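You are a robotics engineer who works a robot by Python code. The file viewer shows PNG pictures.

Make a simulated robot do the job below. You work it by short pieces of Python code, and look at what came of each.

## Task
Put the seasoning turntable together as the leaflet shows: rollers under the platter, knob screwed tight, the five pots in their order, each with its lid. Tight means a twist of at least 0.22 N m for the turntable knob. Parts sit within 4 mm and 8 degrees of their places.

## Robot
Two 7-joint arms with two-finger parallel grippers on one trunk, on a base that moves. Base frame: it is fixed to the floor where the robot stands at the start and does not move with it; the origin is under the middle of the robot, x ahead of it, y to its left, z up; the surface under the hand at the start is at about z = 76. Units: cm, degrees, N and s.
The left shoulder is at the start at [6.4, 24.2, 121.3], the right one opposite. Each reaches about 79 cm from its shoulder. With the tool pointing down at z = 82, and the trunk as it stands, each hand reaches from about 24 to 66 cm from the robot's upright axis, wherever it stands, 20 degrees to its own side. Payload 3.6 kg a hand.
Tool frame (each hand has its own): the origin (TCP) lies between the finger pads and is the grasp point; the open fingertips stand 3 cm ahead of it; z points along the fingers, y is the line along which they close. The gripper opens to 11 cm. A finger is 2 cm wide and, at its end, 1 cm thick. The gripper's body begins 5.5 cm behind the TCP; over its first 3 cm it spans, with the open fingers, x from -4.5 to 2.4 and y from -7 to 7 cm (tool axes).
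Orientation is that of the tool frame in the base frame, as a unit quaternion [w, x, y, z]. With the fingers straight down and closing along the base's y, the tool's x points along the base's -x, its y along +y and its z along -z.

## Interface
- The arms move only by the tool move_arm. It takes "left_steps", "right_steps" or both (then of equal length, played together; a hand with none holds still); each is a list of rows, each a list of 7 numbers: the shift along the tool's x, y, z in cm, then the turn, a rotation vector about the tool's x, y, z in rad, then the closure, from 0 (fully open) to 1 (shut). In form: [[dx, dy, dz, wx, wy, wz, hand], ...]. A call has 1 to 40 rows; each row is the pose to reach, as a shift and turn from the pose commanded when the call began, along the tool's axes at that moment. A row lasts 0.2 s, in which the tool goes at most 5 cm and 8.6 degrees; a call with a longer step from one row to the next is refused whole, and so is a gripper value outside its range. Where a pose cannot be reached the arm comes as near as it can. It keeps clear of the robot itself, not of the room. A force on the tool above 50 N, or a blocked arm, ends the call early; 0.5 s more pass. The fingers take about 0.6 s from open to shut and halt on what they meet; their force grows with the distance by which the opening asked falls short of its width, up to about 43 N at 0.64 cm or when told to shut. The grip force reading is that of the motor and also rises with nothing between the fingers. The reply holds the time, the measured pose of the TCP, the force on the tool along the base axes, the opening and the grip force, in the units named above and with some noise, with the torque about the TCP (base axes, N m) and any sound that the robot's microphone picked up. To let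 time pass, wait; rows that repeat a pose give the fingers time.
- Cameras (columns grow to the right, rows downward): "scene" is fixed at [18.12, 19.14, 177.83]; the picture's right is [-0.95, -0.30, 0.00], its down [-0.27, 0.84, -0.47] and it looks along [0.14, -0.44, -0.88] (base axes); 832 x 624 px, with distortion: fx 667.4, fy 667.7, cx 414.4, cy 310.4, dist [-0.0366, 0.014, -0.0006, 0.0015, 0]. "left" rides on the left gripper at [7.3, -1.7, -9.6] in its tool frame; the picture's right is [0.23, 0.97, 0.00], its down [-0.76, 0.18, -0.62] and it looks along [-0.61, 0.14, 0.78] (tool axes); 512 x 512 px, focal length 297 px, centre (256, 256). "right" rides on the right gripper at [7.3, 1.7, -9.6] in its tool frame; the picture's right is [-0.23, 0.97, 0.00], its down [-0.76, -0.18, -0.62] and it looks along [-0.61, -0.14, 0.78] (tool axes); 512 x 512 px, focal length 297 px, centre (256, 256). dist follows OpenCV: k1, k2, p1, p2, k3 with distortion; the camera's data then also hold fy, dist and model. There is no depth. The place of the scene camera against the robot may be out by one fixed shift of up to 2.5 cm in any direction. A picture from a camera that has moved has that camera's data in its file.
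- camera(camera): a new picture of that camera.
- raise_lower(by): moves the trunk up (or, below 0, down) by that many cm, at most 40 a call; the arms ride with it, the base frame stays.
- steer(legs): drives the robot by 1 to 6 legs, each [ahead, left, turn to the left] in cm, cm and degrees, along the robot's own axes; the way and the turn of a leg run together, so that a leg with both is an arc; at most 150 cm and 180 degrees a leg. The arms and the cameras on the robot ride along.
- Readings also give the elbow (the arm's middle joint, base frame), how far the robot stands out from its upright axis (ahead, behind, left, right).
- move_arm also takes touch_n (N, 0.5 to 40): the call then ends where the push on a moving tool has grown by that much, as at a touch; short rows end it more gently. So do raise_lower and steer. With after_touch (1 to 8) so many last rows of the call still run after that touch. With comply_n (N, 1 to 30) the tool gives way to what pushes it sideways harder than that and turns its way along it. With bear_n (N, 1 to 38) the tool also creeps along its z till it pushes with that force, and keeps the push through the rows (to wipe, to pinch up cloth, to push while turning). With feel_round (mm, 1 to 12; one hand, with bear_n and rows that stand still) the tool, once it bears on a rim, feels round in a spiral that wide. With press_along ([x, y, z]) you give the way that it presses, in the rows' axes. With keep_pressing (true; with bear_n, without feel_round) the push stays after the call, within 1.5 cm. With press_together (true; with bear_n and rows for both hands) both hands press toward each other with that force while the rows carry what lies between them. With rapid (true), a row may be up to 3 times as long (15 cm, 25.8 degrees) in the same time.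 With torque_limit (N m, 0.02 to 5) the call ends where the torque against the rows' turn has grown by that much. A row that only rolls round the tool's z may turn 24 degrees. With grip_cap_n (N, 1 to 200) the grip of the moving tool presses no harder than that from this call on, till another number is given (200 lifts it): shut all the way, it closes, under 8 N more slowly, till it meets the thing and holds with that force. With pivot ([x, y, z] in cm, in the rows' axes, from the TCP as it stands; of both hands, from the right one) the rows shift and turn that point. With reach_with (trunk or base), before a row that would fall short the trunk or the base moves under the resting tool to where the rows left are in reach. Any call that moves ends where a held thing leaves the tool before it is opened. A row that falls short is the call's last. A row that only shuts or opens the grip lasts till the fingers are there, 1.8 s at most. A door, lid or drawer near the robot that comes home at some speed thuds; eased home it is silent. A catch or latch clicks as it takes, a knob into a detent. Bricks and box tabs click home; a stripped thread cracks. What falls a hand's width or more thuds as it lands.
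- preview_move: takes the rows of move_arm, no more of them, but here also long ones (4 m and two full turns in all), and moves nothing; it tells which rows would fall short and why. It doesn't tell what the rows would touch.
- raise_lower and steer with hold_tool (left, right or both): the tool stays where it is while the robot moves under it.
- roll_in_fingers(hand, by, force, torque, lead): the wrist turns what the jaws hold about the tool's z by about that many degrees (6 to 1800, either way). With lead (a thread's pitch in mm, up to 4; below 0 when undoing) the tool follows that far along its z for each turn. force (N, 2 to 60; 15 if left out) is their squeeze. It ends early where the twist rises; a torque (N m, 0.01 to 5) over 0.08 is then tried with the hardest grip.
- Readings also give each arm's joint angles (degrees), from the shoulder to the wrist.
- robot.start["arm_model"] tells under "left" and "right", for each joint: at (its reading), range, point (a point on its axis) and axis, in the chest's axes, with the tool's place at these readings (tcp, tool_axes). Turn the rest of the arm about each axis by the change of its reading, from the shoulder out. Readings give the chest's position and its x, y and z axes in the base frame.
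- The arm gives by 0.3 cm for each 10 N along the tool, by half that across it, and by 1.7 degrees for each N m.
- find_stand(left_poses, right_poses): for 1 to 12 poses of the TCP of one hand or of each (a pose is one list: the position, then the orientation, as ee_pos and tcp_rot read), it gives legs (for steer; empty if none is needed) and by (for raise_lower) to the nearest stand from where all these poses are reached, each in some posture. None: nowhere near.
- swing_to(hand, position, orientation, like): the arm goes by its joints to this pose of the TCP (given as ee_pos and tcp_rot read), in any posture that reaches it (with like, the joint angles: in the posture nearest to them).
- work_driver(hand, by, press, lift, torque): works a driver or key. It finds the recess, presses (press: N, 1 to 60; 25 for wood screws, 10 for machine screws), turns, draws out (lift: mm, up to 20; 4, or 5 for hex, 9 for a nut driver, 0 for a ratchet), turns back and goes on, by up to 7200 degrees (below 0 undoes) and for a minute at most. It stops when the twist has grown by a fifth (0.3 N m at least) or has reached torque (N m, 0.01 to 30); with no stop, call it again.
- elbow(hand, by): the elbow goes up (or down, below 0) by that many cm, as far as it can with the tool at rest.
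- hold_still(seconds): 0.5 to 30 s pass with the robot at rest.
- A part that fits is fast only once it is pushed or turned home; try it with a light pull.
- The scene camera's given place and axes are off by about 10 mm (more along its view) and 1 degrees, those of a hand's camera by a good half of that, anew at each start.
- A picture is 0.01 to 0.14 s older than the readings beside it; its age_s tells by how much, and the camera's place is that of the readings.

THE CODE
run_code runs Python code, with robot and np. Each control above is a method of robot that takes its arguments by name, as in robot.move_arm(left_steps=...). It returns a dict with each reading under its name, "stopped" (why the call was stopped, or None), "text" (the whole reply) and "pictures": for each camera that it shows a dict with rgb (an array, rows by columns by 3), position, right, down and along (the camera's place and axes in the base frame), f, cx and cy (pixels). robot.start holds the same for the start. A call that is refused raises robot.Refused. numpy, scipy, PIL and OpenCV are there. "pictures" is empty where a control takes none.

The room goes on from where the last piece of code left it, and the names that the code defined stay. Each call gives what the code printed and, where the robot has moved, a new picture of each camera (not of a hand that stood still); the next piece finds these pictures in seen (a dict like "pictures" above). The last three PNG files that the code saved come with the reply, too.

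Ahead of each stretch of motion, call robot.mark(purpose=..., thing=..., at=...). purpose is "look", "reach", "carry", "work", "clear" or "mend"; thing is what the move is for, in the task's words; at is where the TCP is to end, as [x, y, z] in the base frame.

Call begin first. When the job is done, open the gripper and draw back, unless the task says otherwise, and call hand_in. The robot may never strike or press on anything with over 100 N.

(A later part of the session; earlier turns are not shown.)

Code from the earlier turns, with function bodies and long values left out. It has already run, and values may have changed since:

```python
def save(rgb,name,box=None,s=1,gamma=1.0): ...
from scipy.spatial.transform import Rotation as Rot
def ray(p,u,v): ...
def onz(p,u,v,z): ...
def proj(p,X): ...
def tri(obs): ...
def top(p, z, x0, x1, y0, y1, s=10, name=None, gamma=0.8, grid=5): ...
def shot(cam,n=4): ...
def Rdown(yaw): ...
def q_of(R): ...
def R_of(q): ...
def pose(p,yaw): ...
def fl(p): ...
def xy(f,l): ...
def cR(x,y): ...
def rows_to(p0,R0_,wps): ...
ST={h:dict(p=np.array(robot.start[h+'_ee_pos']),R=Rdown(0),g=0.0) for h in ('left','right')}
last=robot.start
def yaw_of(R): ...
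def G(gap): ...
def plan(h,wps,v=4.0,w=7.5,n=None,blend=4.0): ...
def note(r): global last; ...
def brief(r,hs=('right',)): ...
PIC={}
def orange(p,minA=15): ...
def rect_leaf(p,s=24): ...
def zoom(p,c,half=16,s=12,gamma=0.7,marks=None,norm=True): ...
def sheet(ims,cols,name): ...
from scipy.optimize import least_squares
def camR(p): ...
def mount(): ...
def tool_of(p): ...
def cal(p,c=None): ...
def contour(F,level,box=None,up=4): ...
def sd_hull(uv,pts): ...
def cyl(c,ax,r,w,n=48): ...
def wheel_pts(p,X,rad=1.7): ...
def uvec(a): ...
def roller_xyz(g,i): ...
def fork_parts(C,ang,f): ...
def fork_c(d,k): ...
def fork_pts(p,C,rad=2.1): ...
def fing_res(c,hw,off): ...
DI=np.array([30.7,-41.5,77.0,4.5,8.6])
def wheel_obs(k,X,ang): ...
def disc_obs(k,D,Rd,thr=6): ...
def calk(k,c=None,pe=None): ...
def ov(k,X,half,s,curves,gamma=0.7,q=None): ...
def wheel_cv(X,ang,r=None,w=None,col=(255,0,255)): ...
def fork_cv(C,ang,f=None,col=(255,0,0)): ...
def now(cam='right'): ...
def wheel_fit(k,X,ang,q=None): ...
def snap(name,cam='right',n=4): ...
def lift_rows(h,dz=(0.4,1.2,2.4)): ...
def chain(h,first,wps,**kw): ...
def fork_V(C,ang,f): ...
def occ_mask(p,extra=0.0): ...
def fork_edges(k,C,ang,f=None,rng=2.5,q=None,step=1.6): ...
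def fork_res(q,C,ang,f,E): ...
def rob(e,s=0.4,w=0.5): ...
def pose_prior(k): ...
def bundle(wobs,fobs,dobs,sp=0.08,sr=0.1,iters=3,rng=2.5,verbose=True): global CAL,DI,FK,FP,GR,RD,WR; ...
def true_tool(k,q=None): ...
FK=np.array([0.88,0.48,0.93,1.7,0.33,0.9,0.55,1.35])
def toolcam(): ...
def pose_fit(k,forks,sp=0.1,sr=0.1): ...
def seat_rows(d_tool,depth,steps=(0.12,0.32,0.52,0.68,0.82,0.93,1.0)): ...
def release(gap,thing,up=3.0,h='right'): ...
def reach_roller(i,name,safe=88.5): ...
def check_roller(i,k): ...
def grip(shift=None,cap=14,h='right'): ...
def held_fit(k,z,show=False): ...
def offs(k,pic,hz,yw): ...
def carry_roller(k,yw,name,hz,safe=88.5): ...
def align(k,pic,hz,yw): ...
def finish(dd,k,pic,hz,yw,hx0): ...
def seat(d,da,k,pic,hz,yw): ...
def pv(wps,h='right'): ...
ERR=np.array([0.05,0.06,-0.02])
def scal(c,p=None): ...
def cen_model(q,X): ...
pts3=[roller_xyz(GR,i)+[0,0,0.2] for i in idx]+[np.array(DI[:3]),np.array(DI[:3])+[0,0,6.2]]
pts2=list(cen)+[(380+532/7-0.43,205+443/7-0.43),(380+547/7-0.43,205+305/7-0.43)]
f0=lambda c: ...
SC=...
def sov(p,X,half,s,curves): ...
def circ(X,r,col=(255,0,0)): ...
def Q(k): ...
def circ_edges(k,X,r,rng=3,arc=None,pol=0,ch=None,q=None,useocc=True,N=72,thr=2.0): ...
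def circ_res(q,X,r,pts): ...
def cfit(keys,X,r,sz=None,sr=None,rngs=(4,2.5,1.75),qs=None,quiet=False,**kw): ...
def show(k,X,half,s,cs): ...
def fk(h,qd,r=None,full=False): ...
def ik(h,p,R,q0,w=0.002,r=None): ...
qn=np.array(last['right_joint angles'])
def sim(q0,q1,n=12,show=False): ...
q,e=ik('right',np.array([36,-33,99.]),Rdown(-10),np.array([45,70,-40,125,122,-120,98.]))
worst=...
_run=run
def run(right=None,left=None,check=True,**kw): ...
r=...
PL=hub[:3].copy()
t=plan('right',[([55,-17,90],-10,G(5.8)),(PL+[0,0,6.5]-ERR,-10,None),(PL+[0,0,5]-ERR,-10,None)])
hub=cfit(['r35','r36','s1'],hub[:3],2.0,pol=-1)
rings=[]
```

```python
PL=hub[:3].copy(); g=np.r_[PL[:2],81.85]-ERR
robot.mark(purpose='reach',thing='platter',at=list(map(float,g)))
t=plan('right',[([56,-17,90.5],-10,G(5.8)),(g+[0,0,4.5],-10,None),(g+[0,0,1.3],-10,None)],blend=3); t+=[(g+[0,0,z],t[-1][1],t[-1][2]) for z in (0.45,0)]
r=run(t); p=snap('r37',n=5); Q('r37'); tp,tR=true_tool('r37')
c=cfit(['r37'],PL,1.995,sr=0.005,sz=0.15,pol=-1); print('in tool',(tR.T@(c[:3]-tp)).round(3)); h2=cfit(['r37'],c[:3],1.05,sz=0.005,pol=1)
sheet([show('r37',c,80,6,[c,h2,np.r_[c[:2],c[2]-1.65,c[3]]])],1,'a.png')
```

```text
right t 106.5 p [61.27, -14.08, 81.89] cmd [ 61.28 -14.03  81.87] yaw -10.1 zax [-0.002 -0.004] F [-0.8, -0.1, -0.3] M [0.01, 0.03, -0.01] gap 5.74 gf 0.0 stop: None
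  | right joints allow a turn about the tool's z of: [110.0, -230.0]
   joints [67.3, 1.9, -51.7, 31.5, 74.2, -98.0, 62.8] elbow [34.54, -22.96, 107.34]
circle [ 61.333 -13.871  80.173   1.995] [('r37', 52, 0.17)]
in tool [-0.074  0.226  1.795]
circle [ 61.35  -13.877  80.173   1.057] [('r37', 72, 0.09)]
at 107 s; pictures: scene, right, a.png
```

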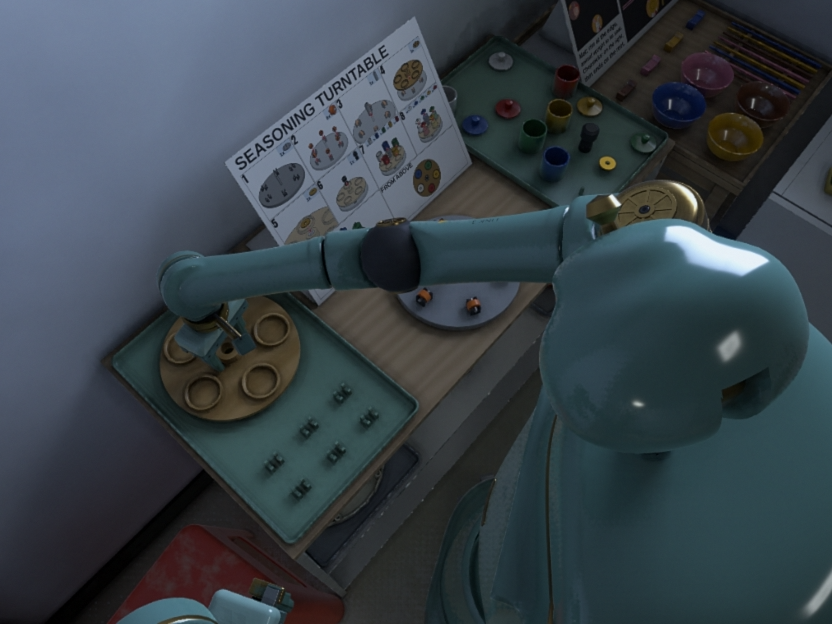

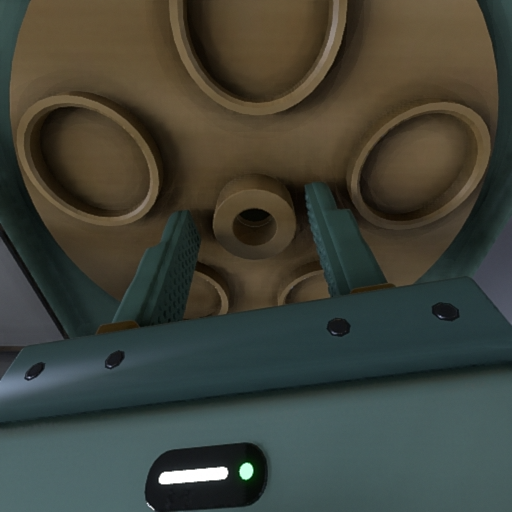

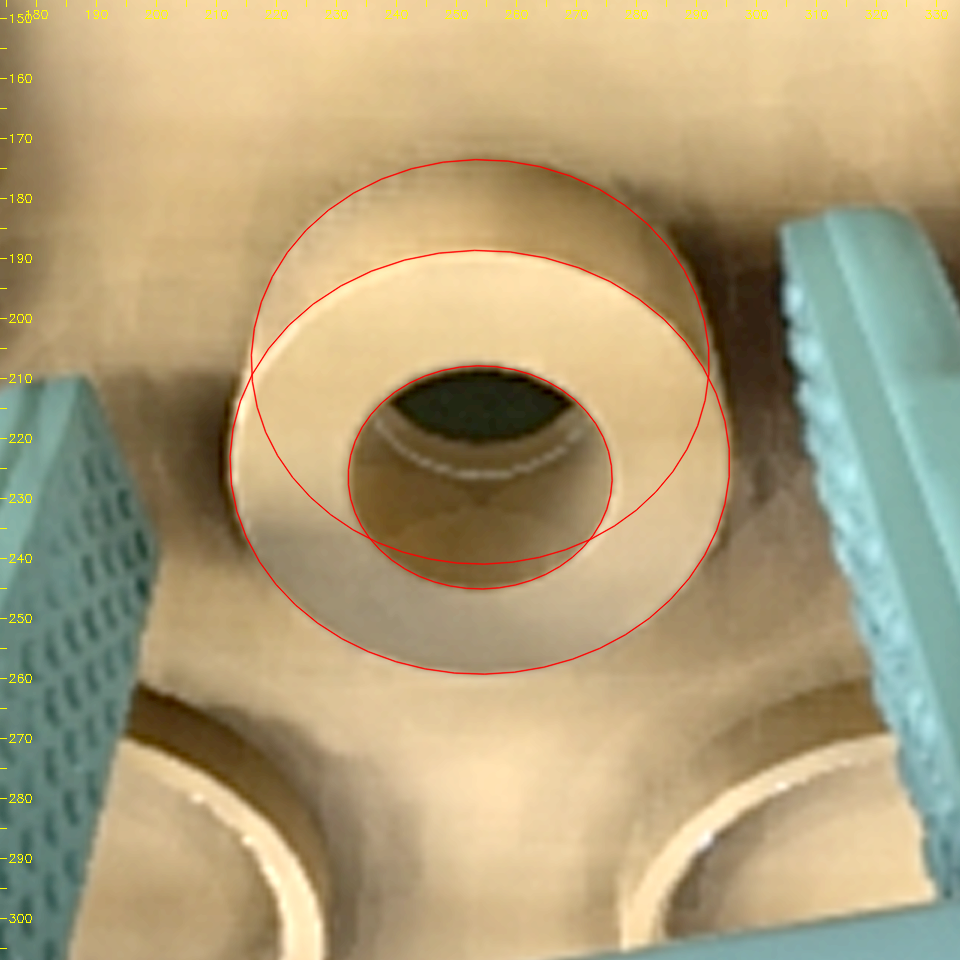

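```python
q=Q('r37')
for v in (245,226.3,220.8):
    zs=np.arange(75,81,0.02); vv=[proj(q,np.r_[c[:2],z]+1.057*uvec(-10-13))[0][1] for z in zs]; print(v,zs[np.argmin(np.abs(np.array(vv)-v))])
r=grip(ST['right']['R']@[-0.06,0.2,0],cap=40)
p=snap('r38',n=3)
robot.mark(purpose='carry',thing='platter',at=[float(DI[0]),float(DI[1]),84.2])
r=run(lift_rows('right',(0.3,0.9,1.8,3.0,4.0)))
p=snap('r39',n=4); sheet([PIC['r38']['rgb'],p['rgb']],2,'a.png')
```

```text
245 80.19999999999897
226.3 78.45999999999931
220.8 77.87999999999943
right t 107.7 p [61.34, -13.76, 81.82] cmd [ 61.38 -13.84  81.87] yaw -10.0 zax [-0.    -0.004] F [0.6, -0.2, 0.4] M [0.03, -0.02, -0.02] gap 3.88 gf 43.2 stop: None
  | right joints allow a turn about the tool's z of: [110.0, -230.0]
   joints [67.8, 1.1, -51.8, 29.8, 73.7, -97.0, 61.8] elbow [34.53, -22.46, 107.42]
right t 109.1 p [61.28, -13.81, 85.92] cmd [ 61.38 -13.84  85.87] yaw -10.0 zax [-0.    -0.004] F [0.4, -0.2, -2.5] M [0.0, -0.03, -0.03] gap 3.88 gf 42.7 stop: None
  | right joints allow a turn about the tool's z of: [100.0, -240.0]
   joints [67.4, 4.9, -49.4, 41.7, 78.0, -108.5, 70.9] elbow [34.67, -24.63, 107.65]
at 109 s; pictures: scene, right, a.png
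```

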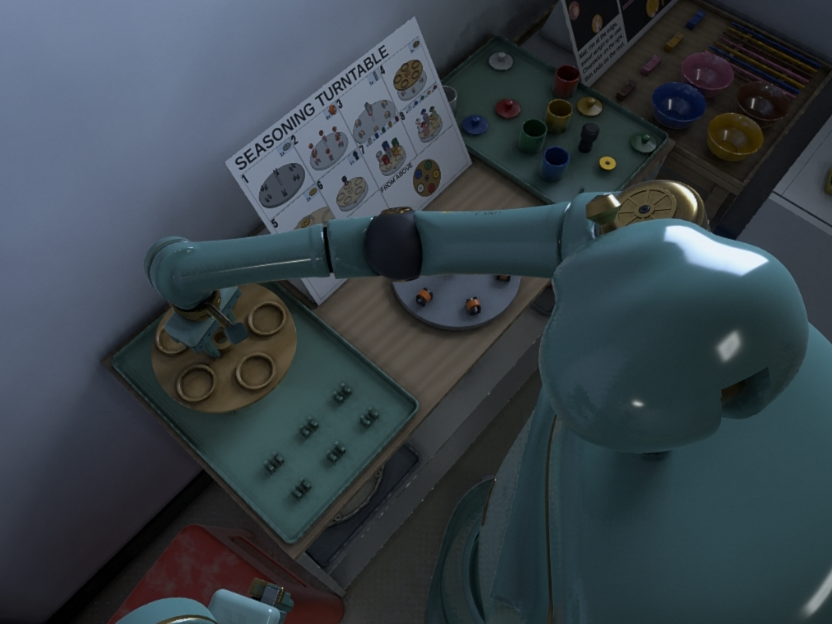

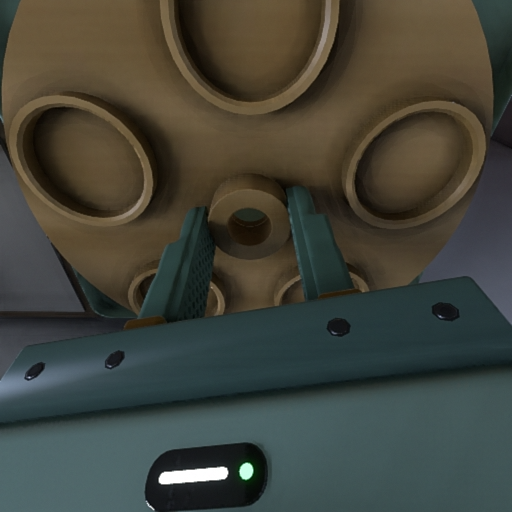

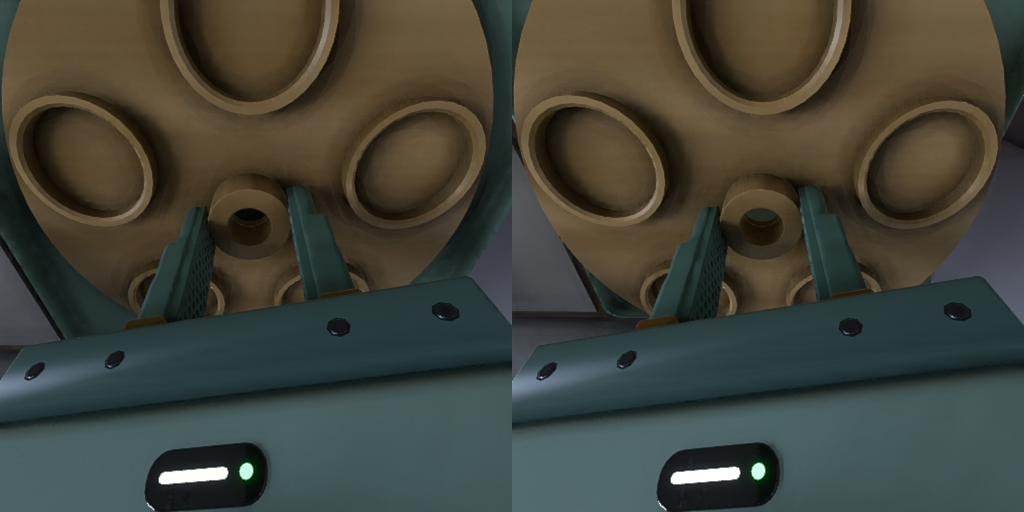

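```python
Q('r39'); tp,tR=true_tool('r39')
c=cfit(['r39'],tp+tR@[0,0,1.75],1.057,sr=0.003,sz=0.1,pol=1); HB=tR.T@(c[:3]-tp); print('bore in tool',HB.round(3))
c=cfit(['r39'],tp+tR@[0,0,1.75],1.995,sr=0.003,sz=0.1,pol=0); print('hub in tool',(tR.T@(c[:3]-tp)).round(3))
ERR=np.array([0.07,0.06,-0.02])
g=np.r_[DI[:2],90.2]-Rdown(-10)@[HB[0],HB[1],0]-ERR
t=plan('right',[(np.r_[xy(53,9),89],None,None),(np.r_[xy(45,-6),91],None,None),(g+[0,0,0.8],None,None)],v=3.6,blend=6); t+=[(g+[0,0,z],t[-1][1],t[-1][2]) for z in (0.3,0)]
r=run(t); p=snap('r40',n=4); S3=snap('s3','scene',6)
sheet([zoom(S3,(455,255),80,6),zoom(S3,(230,365),80,6)],2,'a.png')
```

```text
circle [ 61.219 -13.839  84.209   1.058] [('r39', 63, 0.19)]
bore in tool [ 0.054 -0.007  1.669]
circle [ 61.266 -13.853  84.116   1.995] [('r39', 48, 0.15)]
hub in tool [ 0.005 -0.012  1.762]
right t 112.7 p [30.48, -41.13, 90.36] cmd [ 30.32 -41.18  90.22] yaw -10.0 zax [-0.    -0.004] F [0.1, -0.2, -3.0] M [-0.04, 0.01, 0.01] gap 3.88 gf 42.5 stop: None
  | right joints allow a turn about the tool's z of: [100.0, -240.0]
   joints [7.5, 95.0, -29.5, 128.0, 96.4, -75.9, 71.4] elbow [8.74, -55.3, 122.76]
at 113 s; pictures: scene, right, a.png
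```

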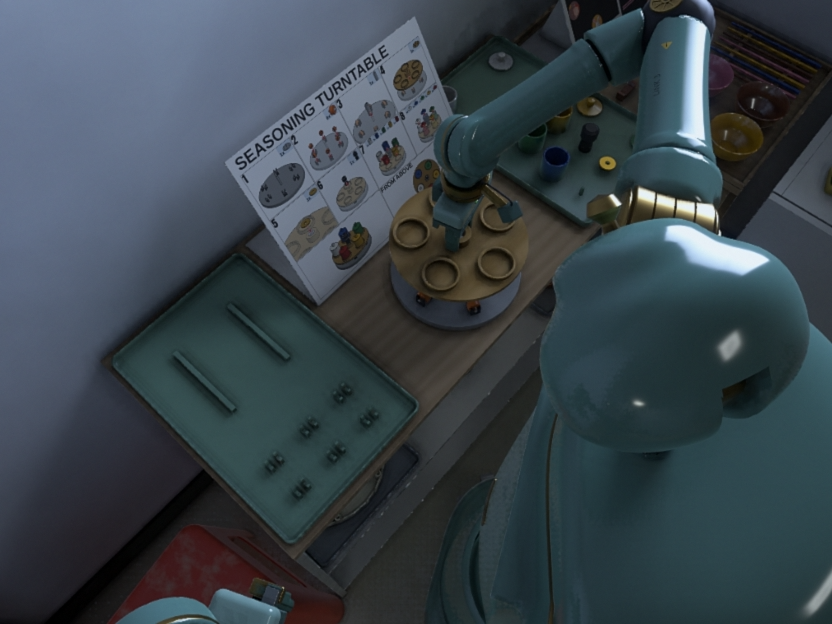

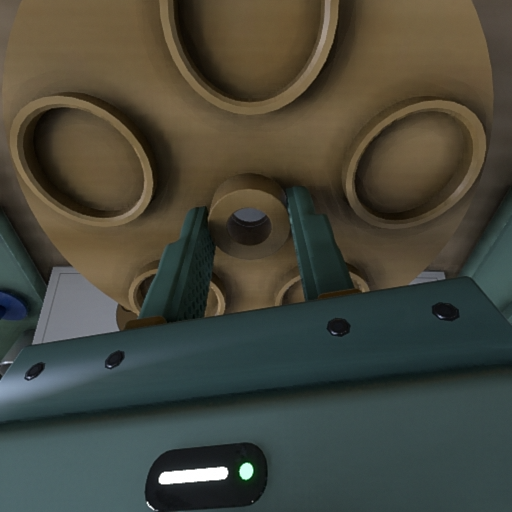

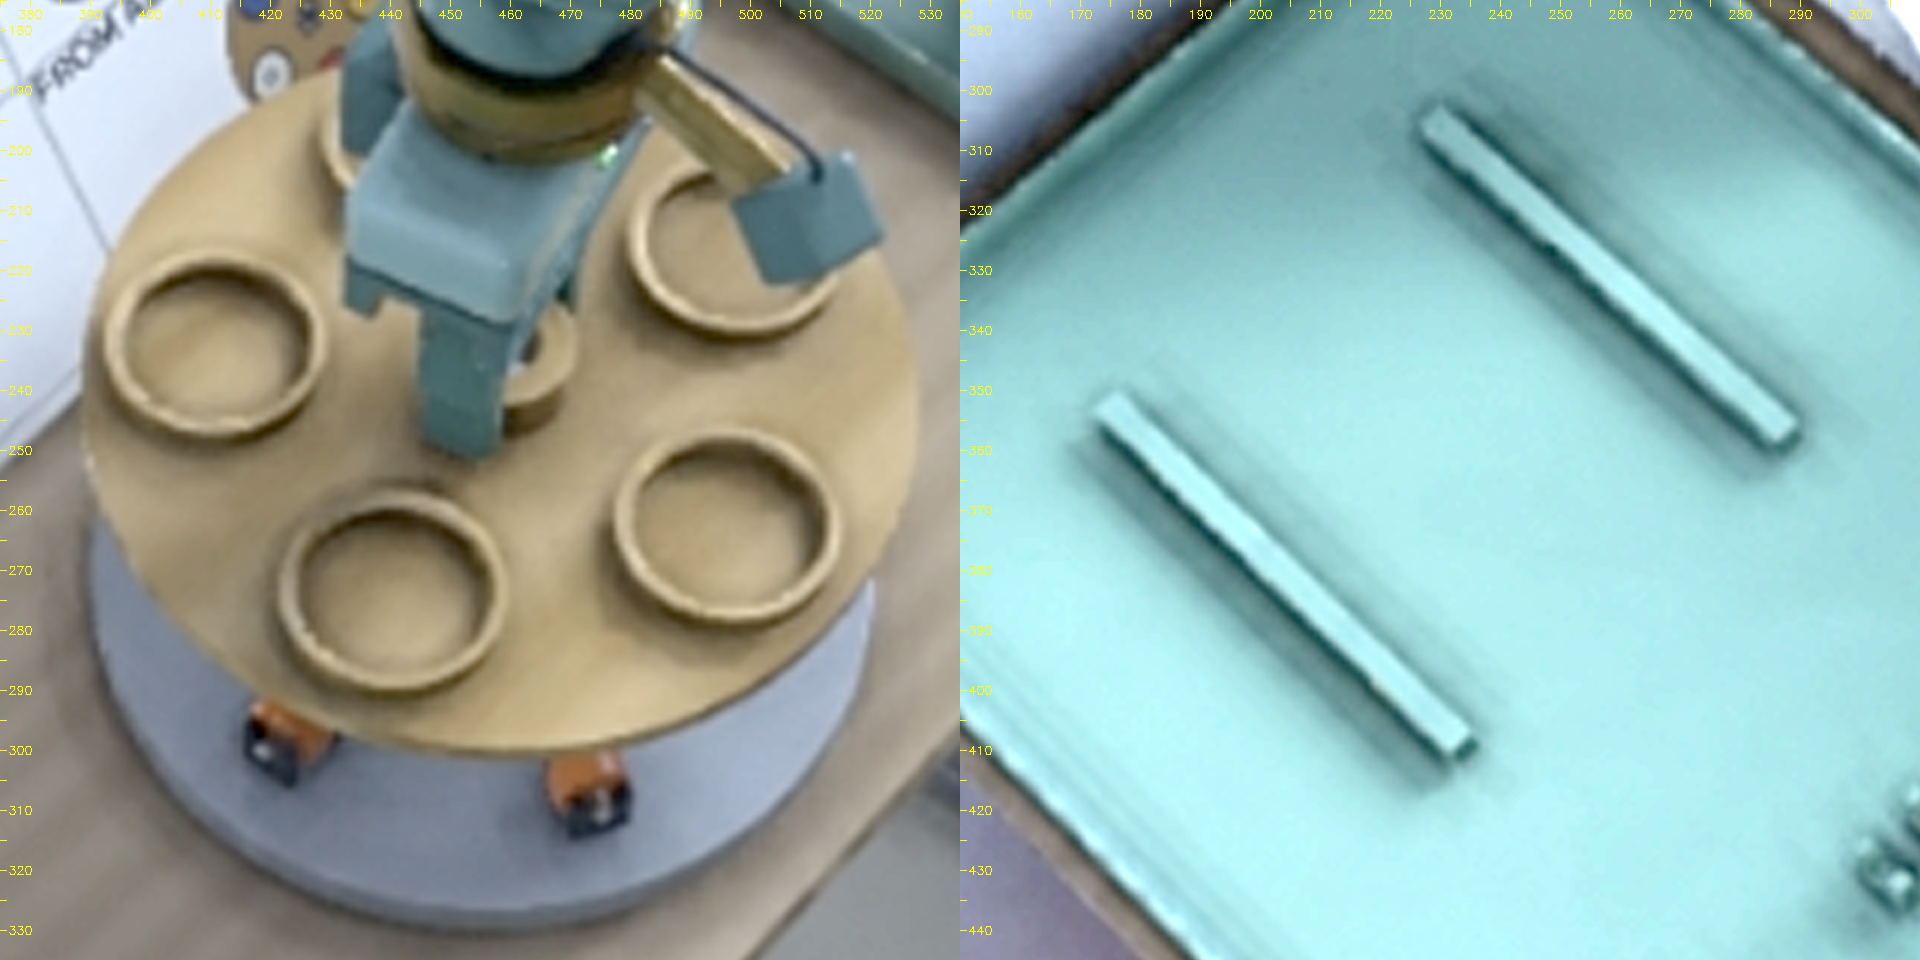

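```python
Q('r40'); tp,tR=true_tool('r40'); print('tool',tp.round(2),'hub',(tp+tR@[0.03,0,1.72]).round(2))
def ring_c(C,a0,i,dz=-0.97): return np.r_[C[:2],C[2]+dz]+7.8*uvec(a0+72*i)
def platter_fit(keys,C,a0,rings=range(5),sz=0.05,qs=None,rngs=(3,2,1.5)):
    x=np.r_[C,a0].astype(float); x0=x.copy()
    for rng in rngs:
        E=[]
        for k in keys:
            q=(qs or {}).get(k) or Q(k)
            for i in rings:
                for rr,pol,arc in ((3.0,-1,(0,180)),(2.6,1,(90,180))):
                    X=ring_c(x[:3],x[3],i)
                    if (X-q['position'])@q['along']<4: continue
                    pts=circ_edges(k,X,rr,rng=min(rng,1.25) if k[0]=='s' else rng,pol=pol,arc=arc,q=q,N=48)
                    if len(pts)>4: E.append((q,i,rr,pts))
        f=lambda x:np.concatenate([circ_res(q,ring_c(x[:3],x[3],i),rr,pts) for q,i,rr,pts in E])
        x=least_squares(lambda x:np.r_[rob(f(x),0.5 if rng<2.5 else 1.2),(x[2]-x0[2])/sz],x).x
    print('platter',x.round(2),len(f(x)),'res %.2f'%np.median(np.abs(f(x)))); return x
print('on tray'); x1=platter_fit(['s1'],np.array([61.33,-13.95,80.18]),11.7,sz=0.01)
x=platter_fit(['s3'],tp+tR@[0.03,0,1.72],11.7,rings=(0,1,2),sz=0.01); print('post',DI[:2].round(2))
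x2=platter_fit(['r40'],tp+tR@[0.03,0,1.72],11.7,sz=0.1); print((tR.T@(x2[:3]-tp)).round(3))
```

```text
tool [ 30.47 -41.18  90.34] hub [ 30.44 -41.18  88.62]
on tray
platter [ 61.33 -13.99  80.18  11.62] 354 res 0.21
platter [ 30.36 -41.09  88.62  12.11] 204 res 0.19
post [ 30.33 -41.11]
platter [ 30.48 -41.17  88.66  12.28] 137 res 0.20
[-0.007  0.018  1.679]
at 113 s; pictures: none, as the robot has not moved
```

```python
s=ST['right']; pxy=s['p'][:2]+[-0.05,0.02]
rows=[(np.r_[pxy,z],s['R'],s['g']) for z in (89.8,89.3,88.8,88.3,87.8,87.4,87.1,86.85,86.6,86.35,86.1,85.7,85.3,84.9,84.6,84.35,84.15,84.0)]
r=run(rows,touch_n=7); p=snap('r41',n=4); sheet([zoom(p,(250,215),70,6)],1,'a.png')
```

```text
right t 117.1 p [30.27, -41.1, 84.29] cmd [ 30.27 -41.16  84.31] yaw -10.0 zax [-0.    -0.004] F [0.9, 0.4, -1.2] M [-0.01, 0.01, 0.01] gap 3.88 gf 43.2 stop: stopped in row 18 (right hand): the force on the tool changed by as much as was asked; the commanded pose now lies on the row's line, as far along as the tool got
  | right joints allow a turn about the tool's z of: [100.0, -240.0] / stopped in row 18 (right hand): the force on the tool changed by as much as was asked; the commanded pose now lies on the row's line, as far along as the tool got
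   joints [5.0, 84.4, -32.2, 121.8, 86.7, -76.7, 70.6] elbow [8.59, -55.31, 116.35]
at 117 s; pictures: scene, right, a.png
```

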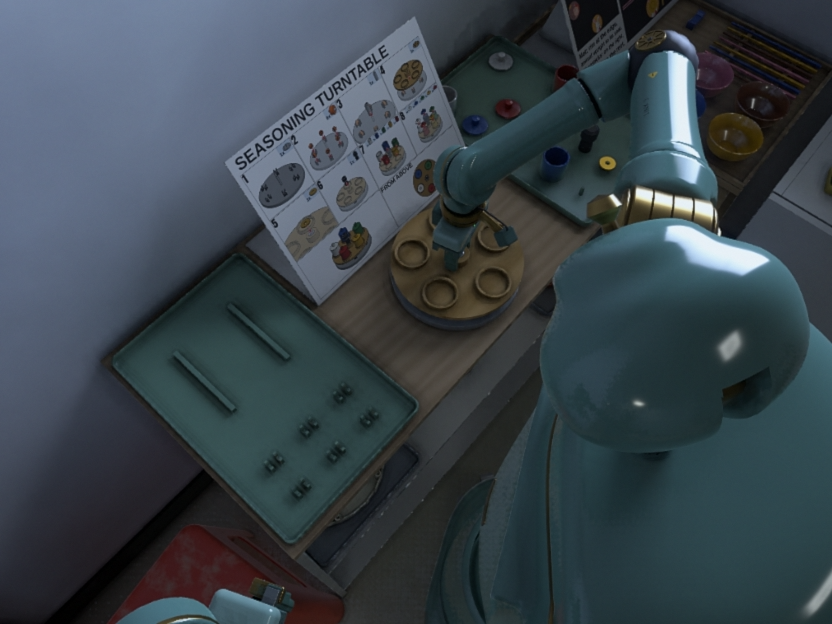

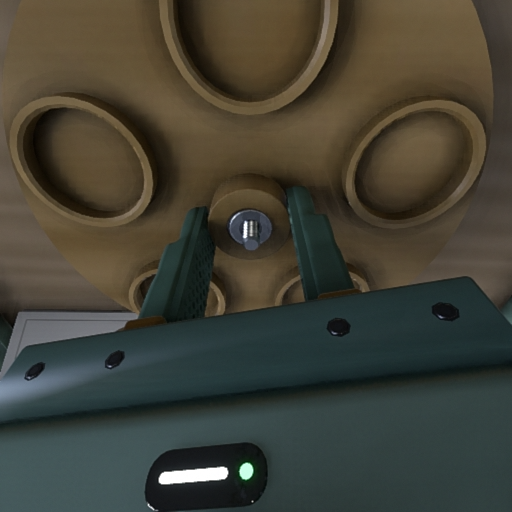

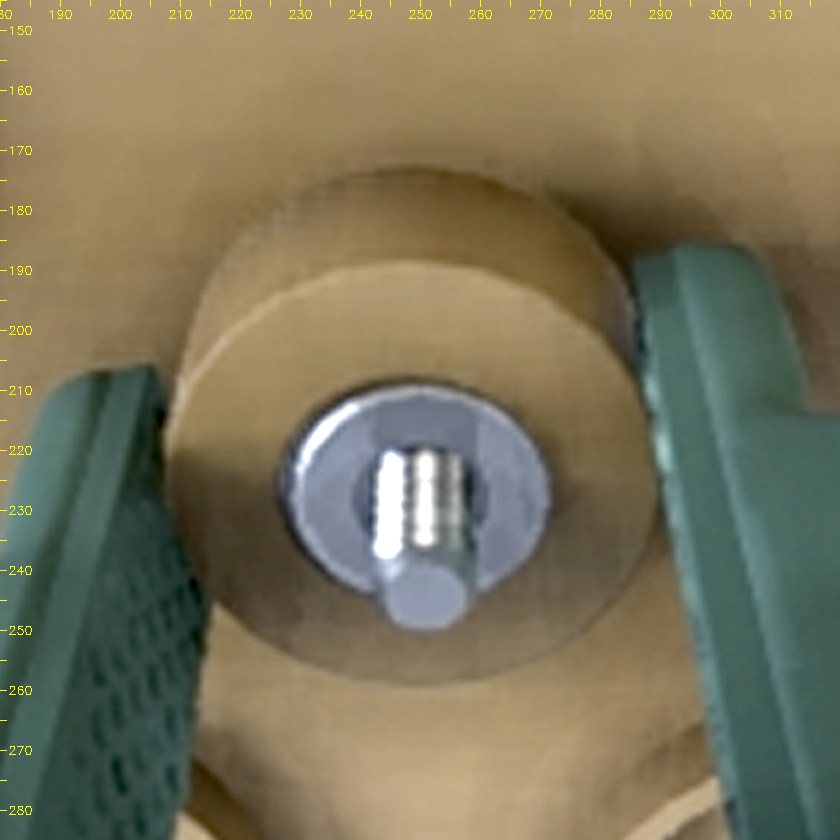

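```python
s=ST['right']; robot.mark(purpose='clear',thing='platter',at=list(map(float,s['p']+[0,0,7.2])))
r=run([(s['p']+[0,0,-0.08],s['R'],s['g']),(s['p']+[0,0,-0.08],s['R'],G(5.6))]+[(s['p']+[0,0,z],s['R'],G(5.6)) for z in (0.5,2,4.2,6.2,7.2)])
p=snap('r42',n=5); S4=snap('s4','scene',6); Q('r42'); tp,tR=true_tool('r42')
PT=platter_fit(['r42','s4'],np.r_[DI[:2],82.5],12.1,sz=0.2)
# scene camera: add the sleeve, washer and hub
pts3b=pts3+[np.array([12.40,-64.82,81.46]),np.array([8.9,-72.6,77.8]),np.array([61.33,-13.93,80.18])]
pts2b=list(pts2)+[(586.5,176.4),(607.2,162.3),tuple(proj(Q('s1'),[61.33,-13.99,80.18])[0])]
wts=np.repeat([1]*8+[1,0.6,1],2)
f0=lambda c:(proj(scal(c),np.array(pts3b))-np.array(pts2b)).ravel()*wts
q=scal(SC); Fo=[(i,fork_edges('s0',fork_c(DI,i),DI[3]+60*i,rng=1.75,q=q,step=1.0)) for i in range(6)]
f1=lambda c:np.concatenate([fork_res(scal(c),fork_c(DI,i),DI[3]+60*i,FK,E) for i,E in Fo])
SC=least_squares(lambda c:np.r_[rob(f1(c))*0.5,f0(c)/0.3,c[:3]/1.5,c[3:]/1.0],SC).x; print(SC.round(2),f0(SC).round(1))
QS=Q('s4')
POT={};LID={}
bp=cfit(['r31','s0'],tri([(QS,556.5,156.5),(Q('r31'),266.5,273)])[0],2.2,pol=-1); 
for n,(u,v) in dict(blue=(556.5,156.5),green=(534.3,127.5),yellow=(559.5,108),red=(567.8,73),white=(445.3,95)).items():
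    POT[n]=onz(QS,u,v,bp[2]); print('pot',n,POT[n].round(1),fl(POT[n]))
for n,(u,v) in dict(blue=(475,125),red=(508,108.5),yellow=(589.5,106.5),white=(500.6,61.3),green=(643.5,143.5)).items():
    LID[n]=onz(QS,u,v,77.0); print('lid',n,LID[n].round(1),fl(LID[n]))
for z in (60,76,90,105): print(z,[fl(onz(QS,u,v,z)).tolist() for u,v in ((775,192),(740,245),(742,195),(828,180))])
sheet([zoom(S4,(555,110),120,4)],1,'a.png')
```

```text
right t 119.3 p [30.3, -41.08, 91.51] cmd [ 30.27 -41.16  91.51] yaw -10.0 zax [-0.    -0.004] F [-0.4, -0.6, -0.6] M [0.0, -0.01, 0.01] gap 5.61 gf 0.0 stop: None
  | right joints allow a turn about the tool's z of: [100.0, -240.0]
   joints [8.0, 97.2, -29.2, 129.1, 98.0, -75.2, 71.4] elbow [9.01, -55.32, 123.8]
platter [ 30.32 -41.13  82.55  12.39] 552 res 0.37
[-1.06  0.02 -0.44 -0.1   0.18  0.33] [-0.2 -0.2 -0.  -0.  -0.1 -0.1 -0.1  0.  -0.2  0.   0.1 -0.   0.3  0.1  0.2  0.6 -0.5 -0.4 -0.2 -0.1 -0.  -0. ]
circle [ 18.587 -68.163  81.417   2.478] [('r31', 59, 0.15), ('s0', 53, 0.33)]
pot blue [ 18.5 -67.8  81.4] [ 44.5 -54.4]
pot green [ 24.  -73.5  81.4] [ 51.9 -57.4]
pot yellow [ 20.4 -80.   81.4] [ 51.2 -64.8]
pot red [ 20.7 -89.9  81.4] [ 55.5 -73.8]
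pot white [ 42.7 -76.6  81.4] [ 70.2 -52.6]
lid blue [ 35.8 -74.9  77. ] [ 63.1 -53.8]
lid red [ 30.5 -81.2  77. ] [ 60.9 -61.8]
lid yellow [ 14.7 -86.8  77. ] [ 48.7 -73.3]
lid white [ 35.2 -94.1  77. ] [ 70.4 -71.6]
lid green [  2.7 -80.2  77. ] [ 35.1 -72.2]
60 [[9.8, -96.2], [8.8, -78.3], [14.9, -90.5], [2.3, -107.4]]
76 [[9.7, -79.7], [8.9, -64.2], [14.2, -74.8], [3.2, -89.4]]
90 [[9.7, -65.3], [9.0, -51.9], [13.5, -61.0], [4.1, -73.6]]
105 [[9.6, -49.8], [9.0, -38.7], [12.8, -46.3], [5.0, -56.7]]
at 119 s; pictures: scene, right, a.png
```

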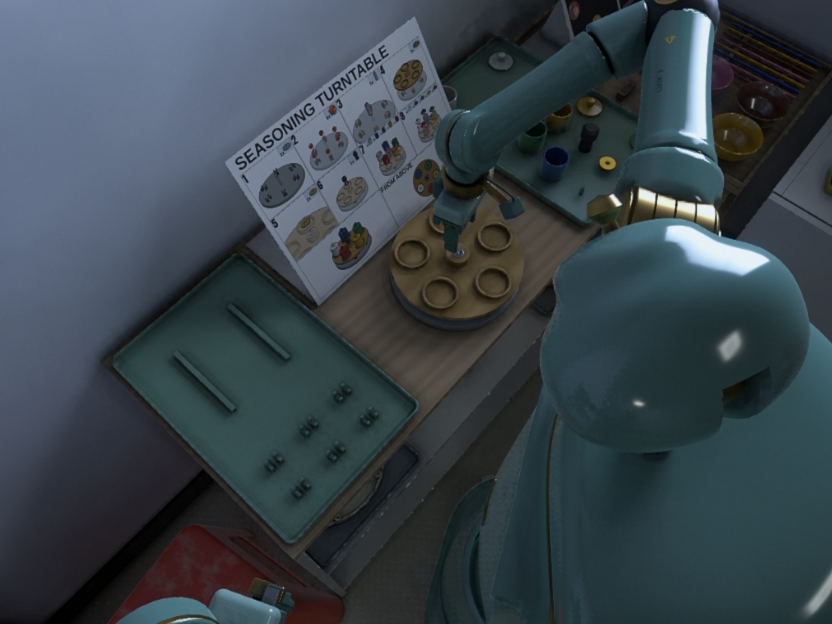

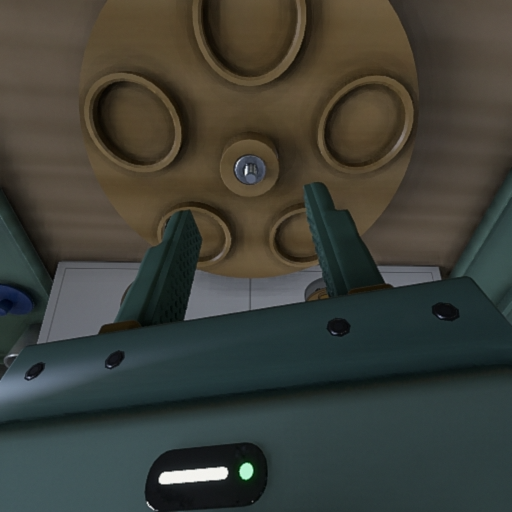

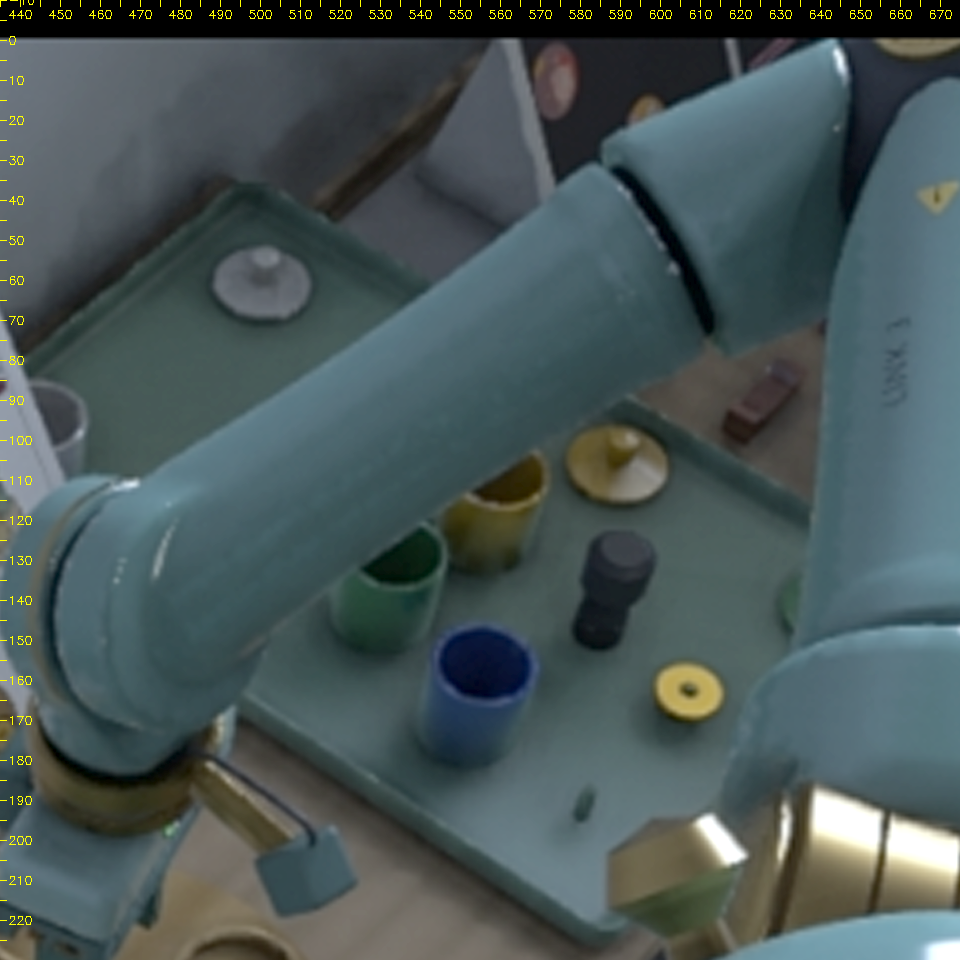

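```python
save(S4['rgb'],'a.png',(600,0,832,320),4,0.55)
save(PIC['r31']['rgb'],'b.png',(0,0,400,160),3,0.5)
print(robot.find_stand(right_poses=[pose([35.2,-94.1,80.5],-24),pose([42.7,-76.6,83],-24),pose([2.7,-80.2,80.5],-24),pose([33,-34,88],-24),pose([8.9,-72.6,80.3],-24)])['text'])
```

```text
legs: [[-7.5, -22.5, 0.0]]
by: -30.0
at 119 s; pictures: scene, a.png, b.png
```

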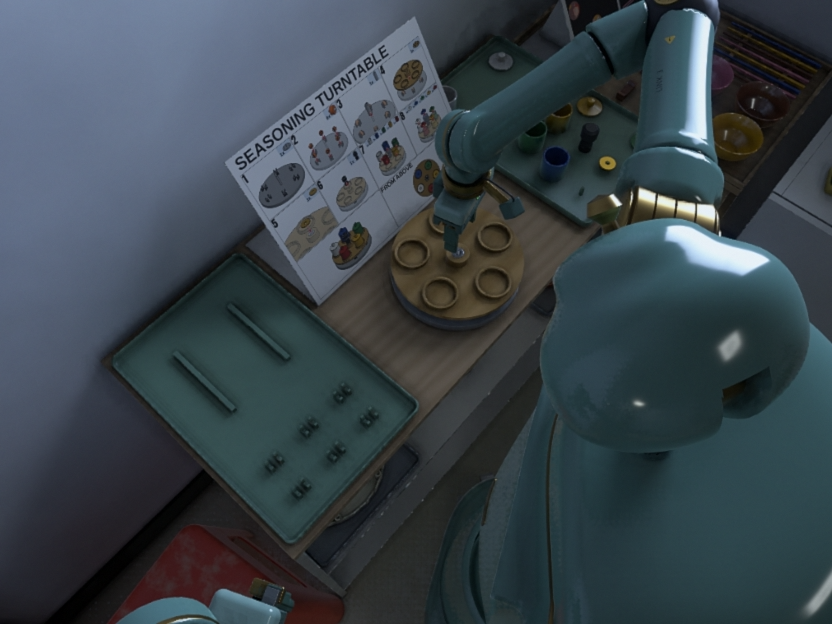

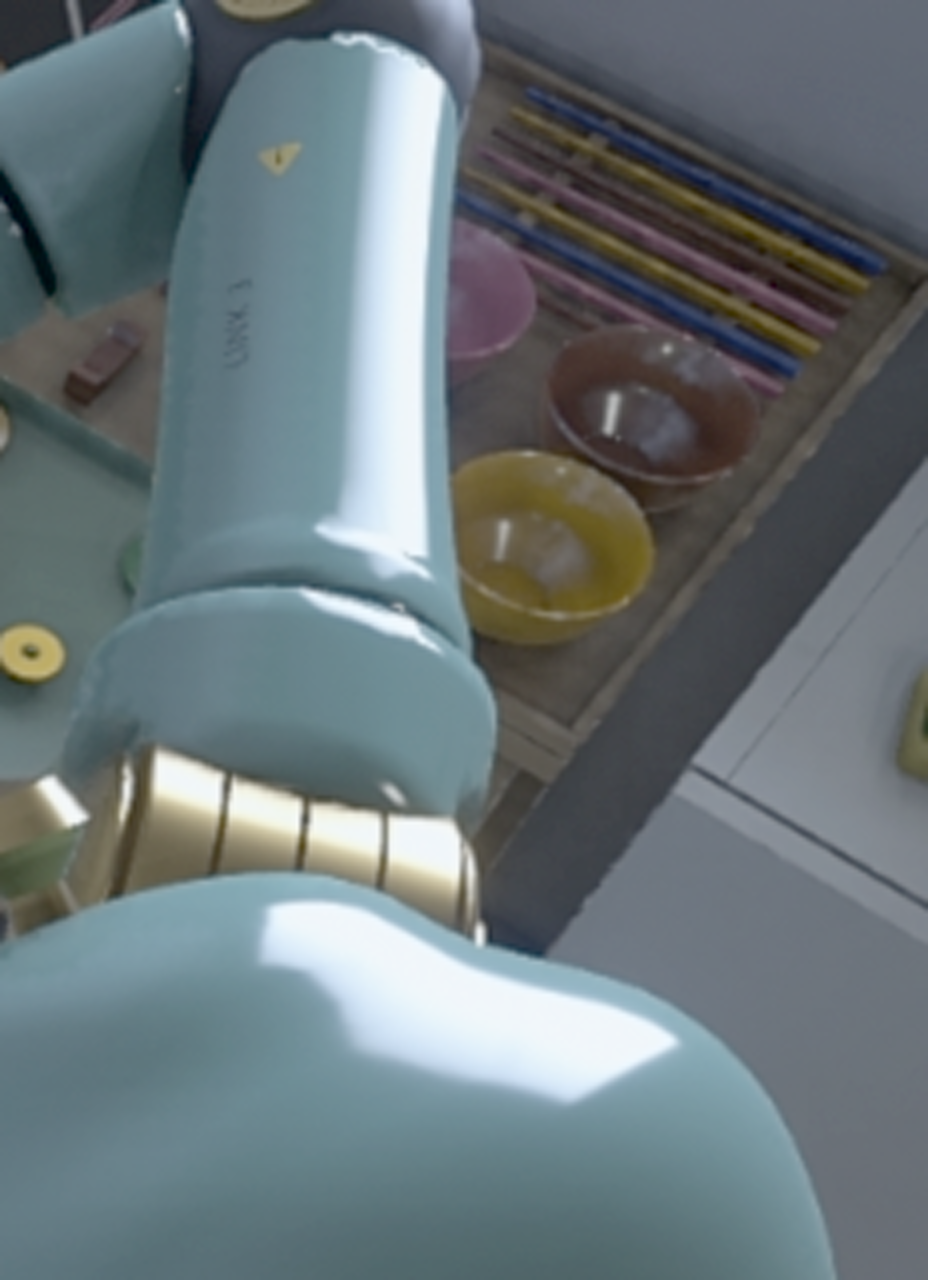

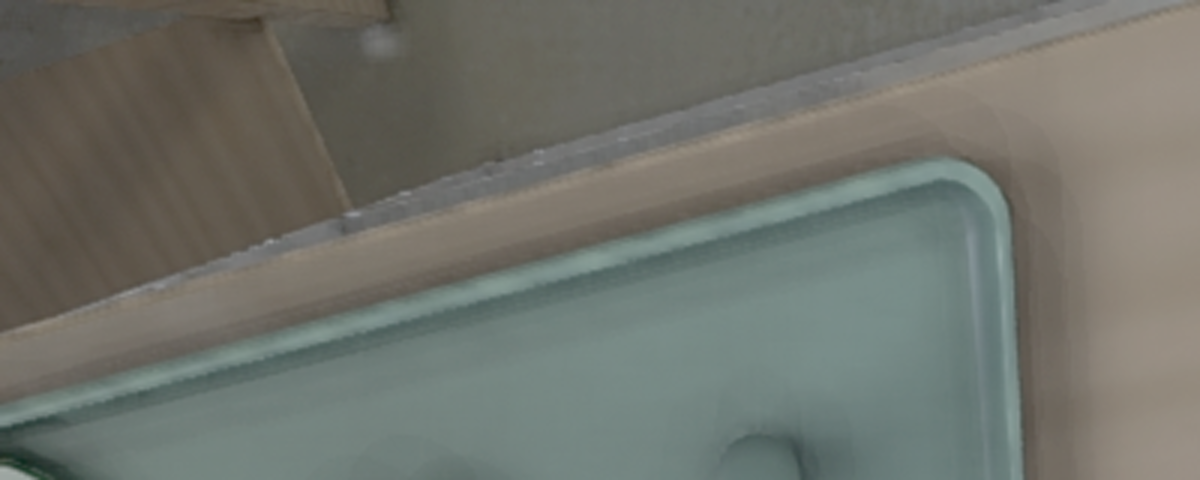

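```python
print('trolley',tri([(Q('s4'),622,95),(Q('r31'),17,284)]))
d=xy(-0.3,-34.0)
robot.mark(purpose='reach',thing='washer',at=[8.9,-72.6,80.3])
b0=np.array(last['robot x, y, heading'])
r=robot.steer(legs=[[float(d[0]),float(d[1]),0.0]]); note(r); print(r['text'])
b1=np.array(r['robot x, y, heading'])
def rebase(b0,b1):
    Rz=Rot.from_euler('z',b1[2]-b0[2],degrees=True).as_matrix()
    for h in ST:
        ST[h]['p']=Rz@(ST[h]['p']-np.r_[b0[:2],0])+np.r_[b1[:2],0]; ST[h]['R']=Rz@ST[h]['R']
rebase(b0,b1); brief(r); p=snap('r43',n=6); S5=snap('s5','scene',4)
save(p['rgb'],'a.png',(0,0,512,340),2.5,0.7)
```

```text
trolley (array([  8.57006135, -96.00529774,  73.24809709]), [array([-0.9,  0.5]), array([-2.3,  0.2])])
time_s: 122.3
left_ee_pos: [17.09, -6.28, 117.95]
left_tcp_rot: [-0.001, 0.002, 1.0, 0.0]
left_contact_force: [0.2, 0.3, 1.0]
left_moment: [0.0, 0.03, 0.04]
left_finger_gap: 11.0
left_grip_force: 0.1
left_joint angles: [133.4, 63.9, -94.3, 133.0, 164.1, -123.6, 114.2]
left_elbow: [6.03, 19.77, 130.76]
right_ee_pos: [15.74, -72.44, 91.45]
right_tcp_rot: [0.0, 0.09, 0.996, -0.002]
right_contact_force: [0.4, 0.2, 0.2]
right_moment: [-0.01, 0.01, 0.0]
right_finger_gap: 5.61
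right_grip_force: 0.0
right_joint angles: [8.0, 97.2, -29.2, 129.2, 98.0, -75.2, 71.5]
right_elbow: [-5.81, -86.27, 123.63]
trunk travel left (down, up): [-32.8, 43.5]
robot x, y, heading: [-14.58, -31.3, -0.2]
stands out: [36.9, 32.4, 57.1, 62.2]
chest position: [-9.8, -31.17, 121.5]
chest axes: [[0.9923, -0.0063, -0.1237], [0.0063, 1.0, -0.0003], [0.1237, -0.0005, 0.9923]]
right t 122.3 p [15.74, -72.44, 91.45] cmd [ 15.48 -72.69  91.51] yaw -10.3 zax [-0.    -0.004] F [0.4, 0.2, 0.2] M [-0.01, 0.01, 0.0] gap 5.61 gf 0.0 stop: None
at 122 s; pictures: scene, right, left, a.png
```

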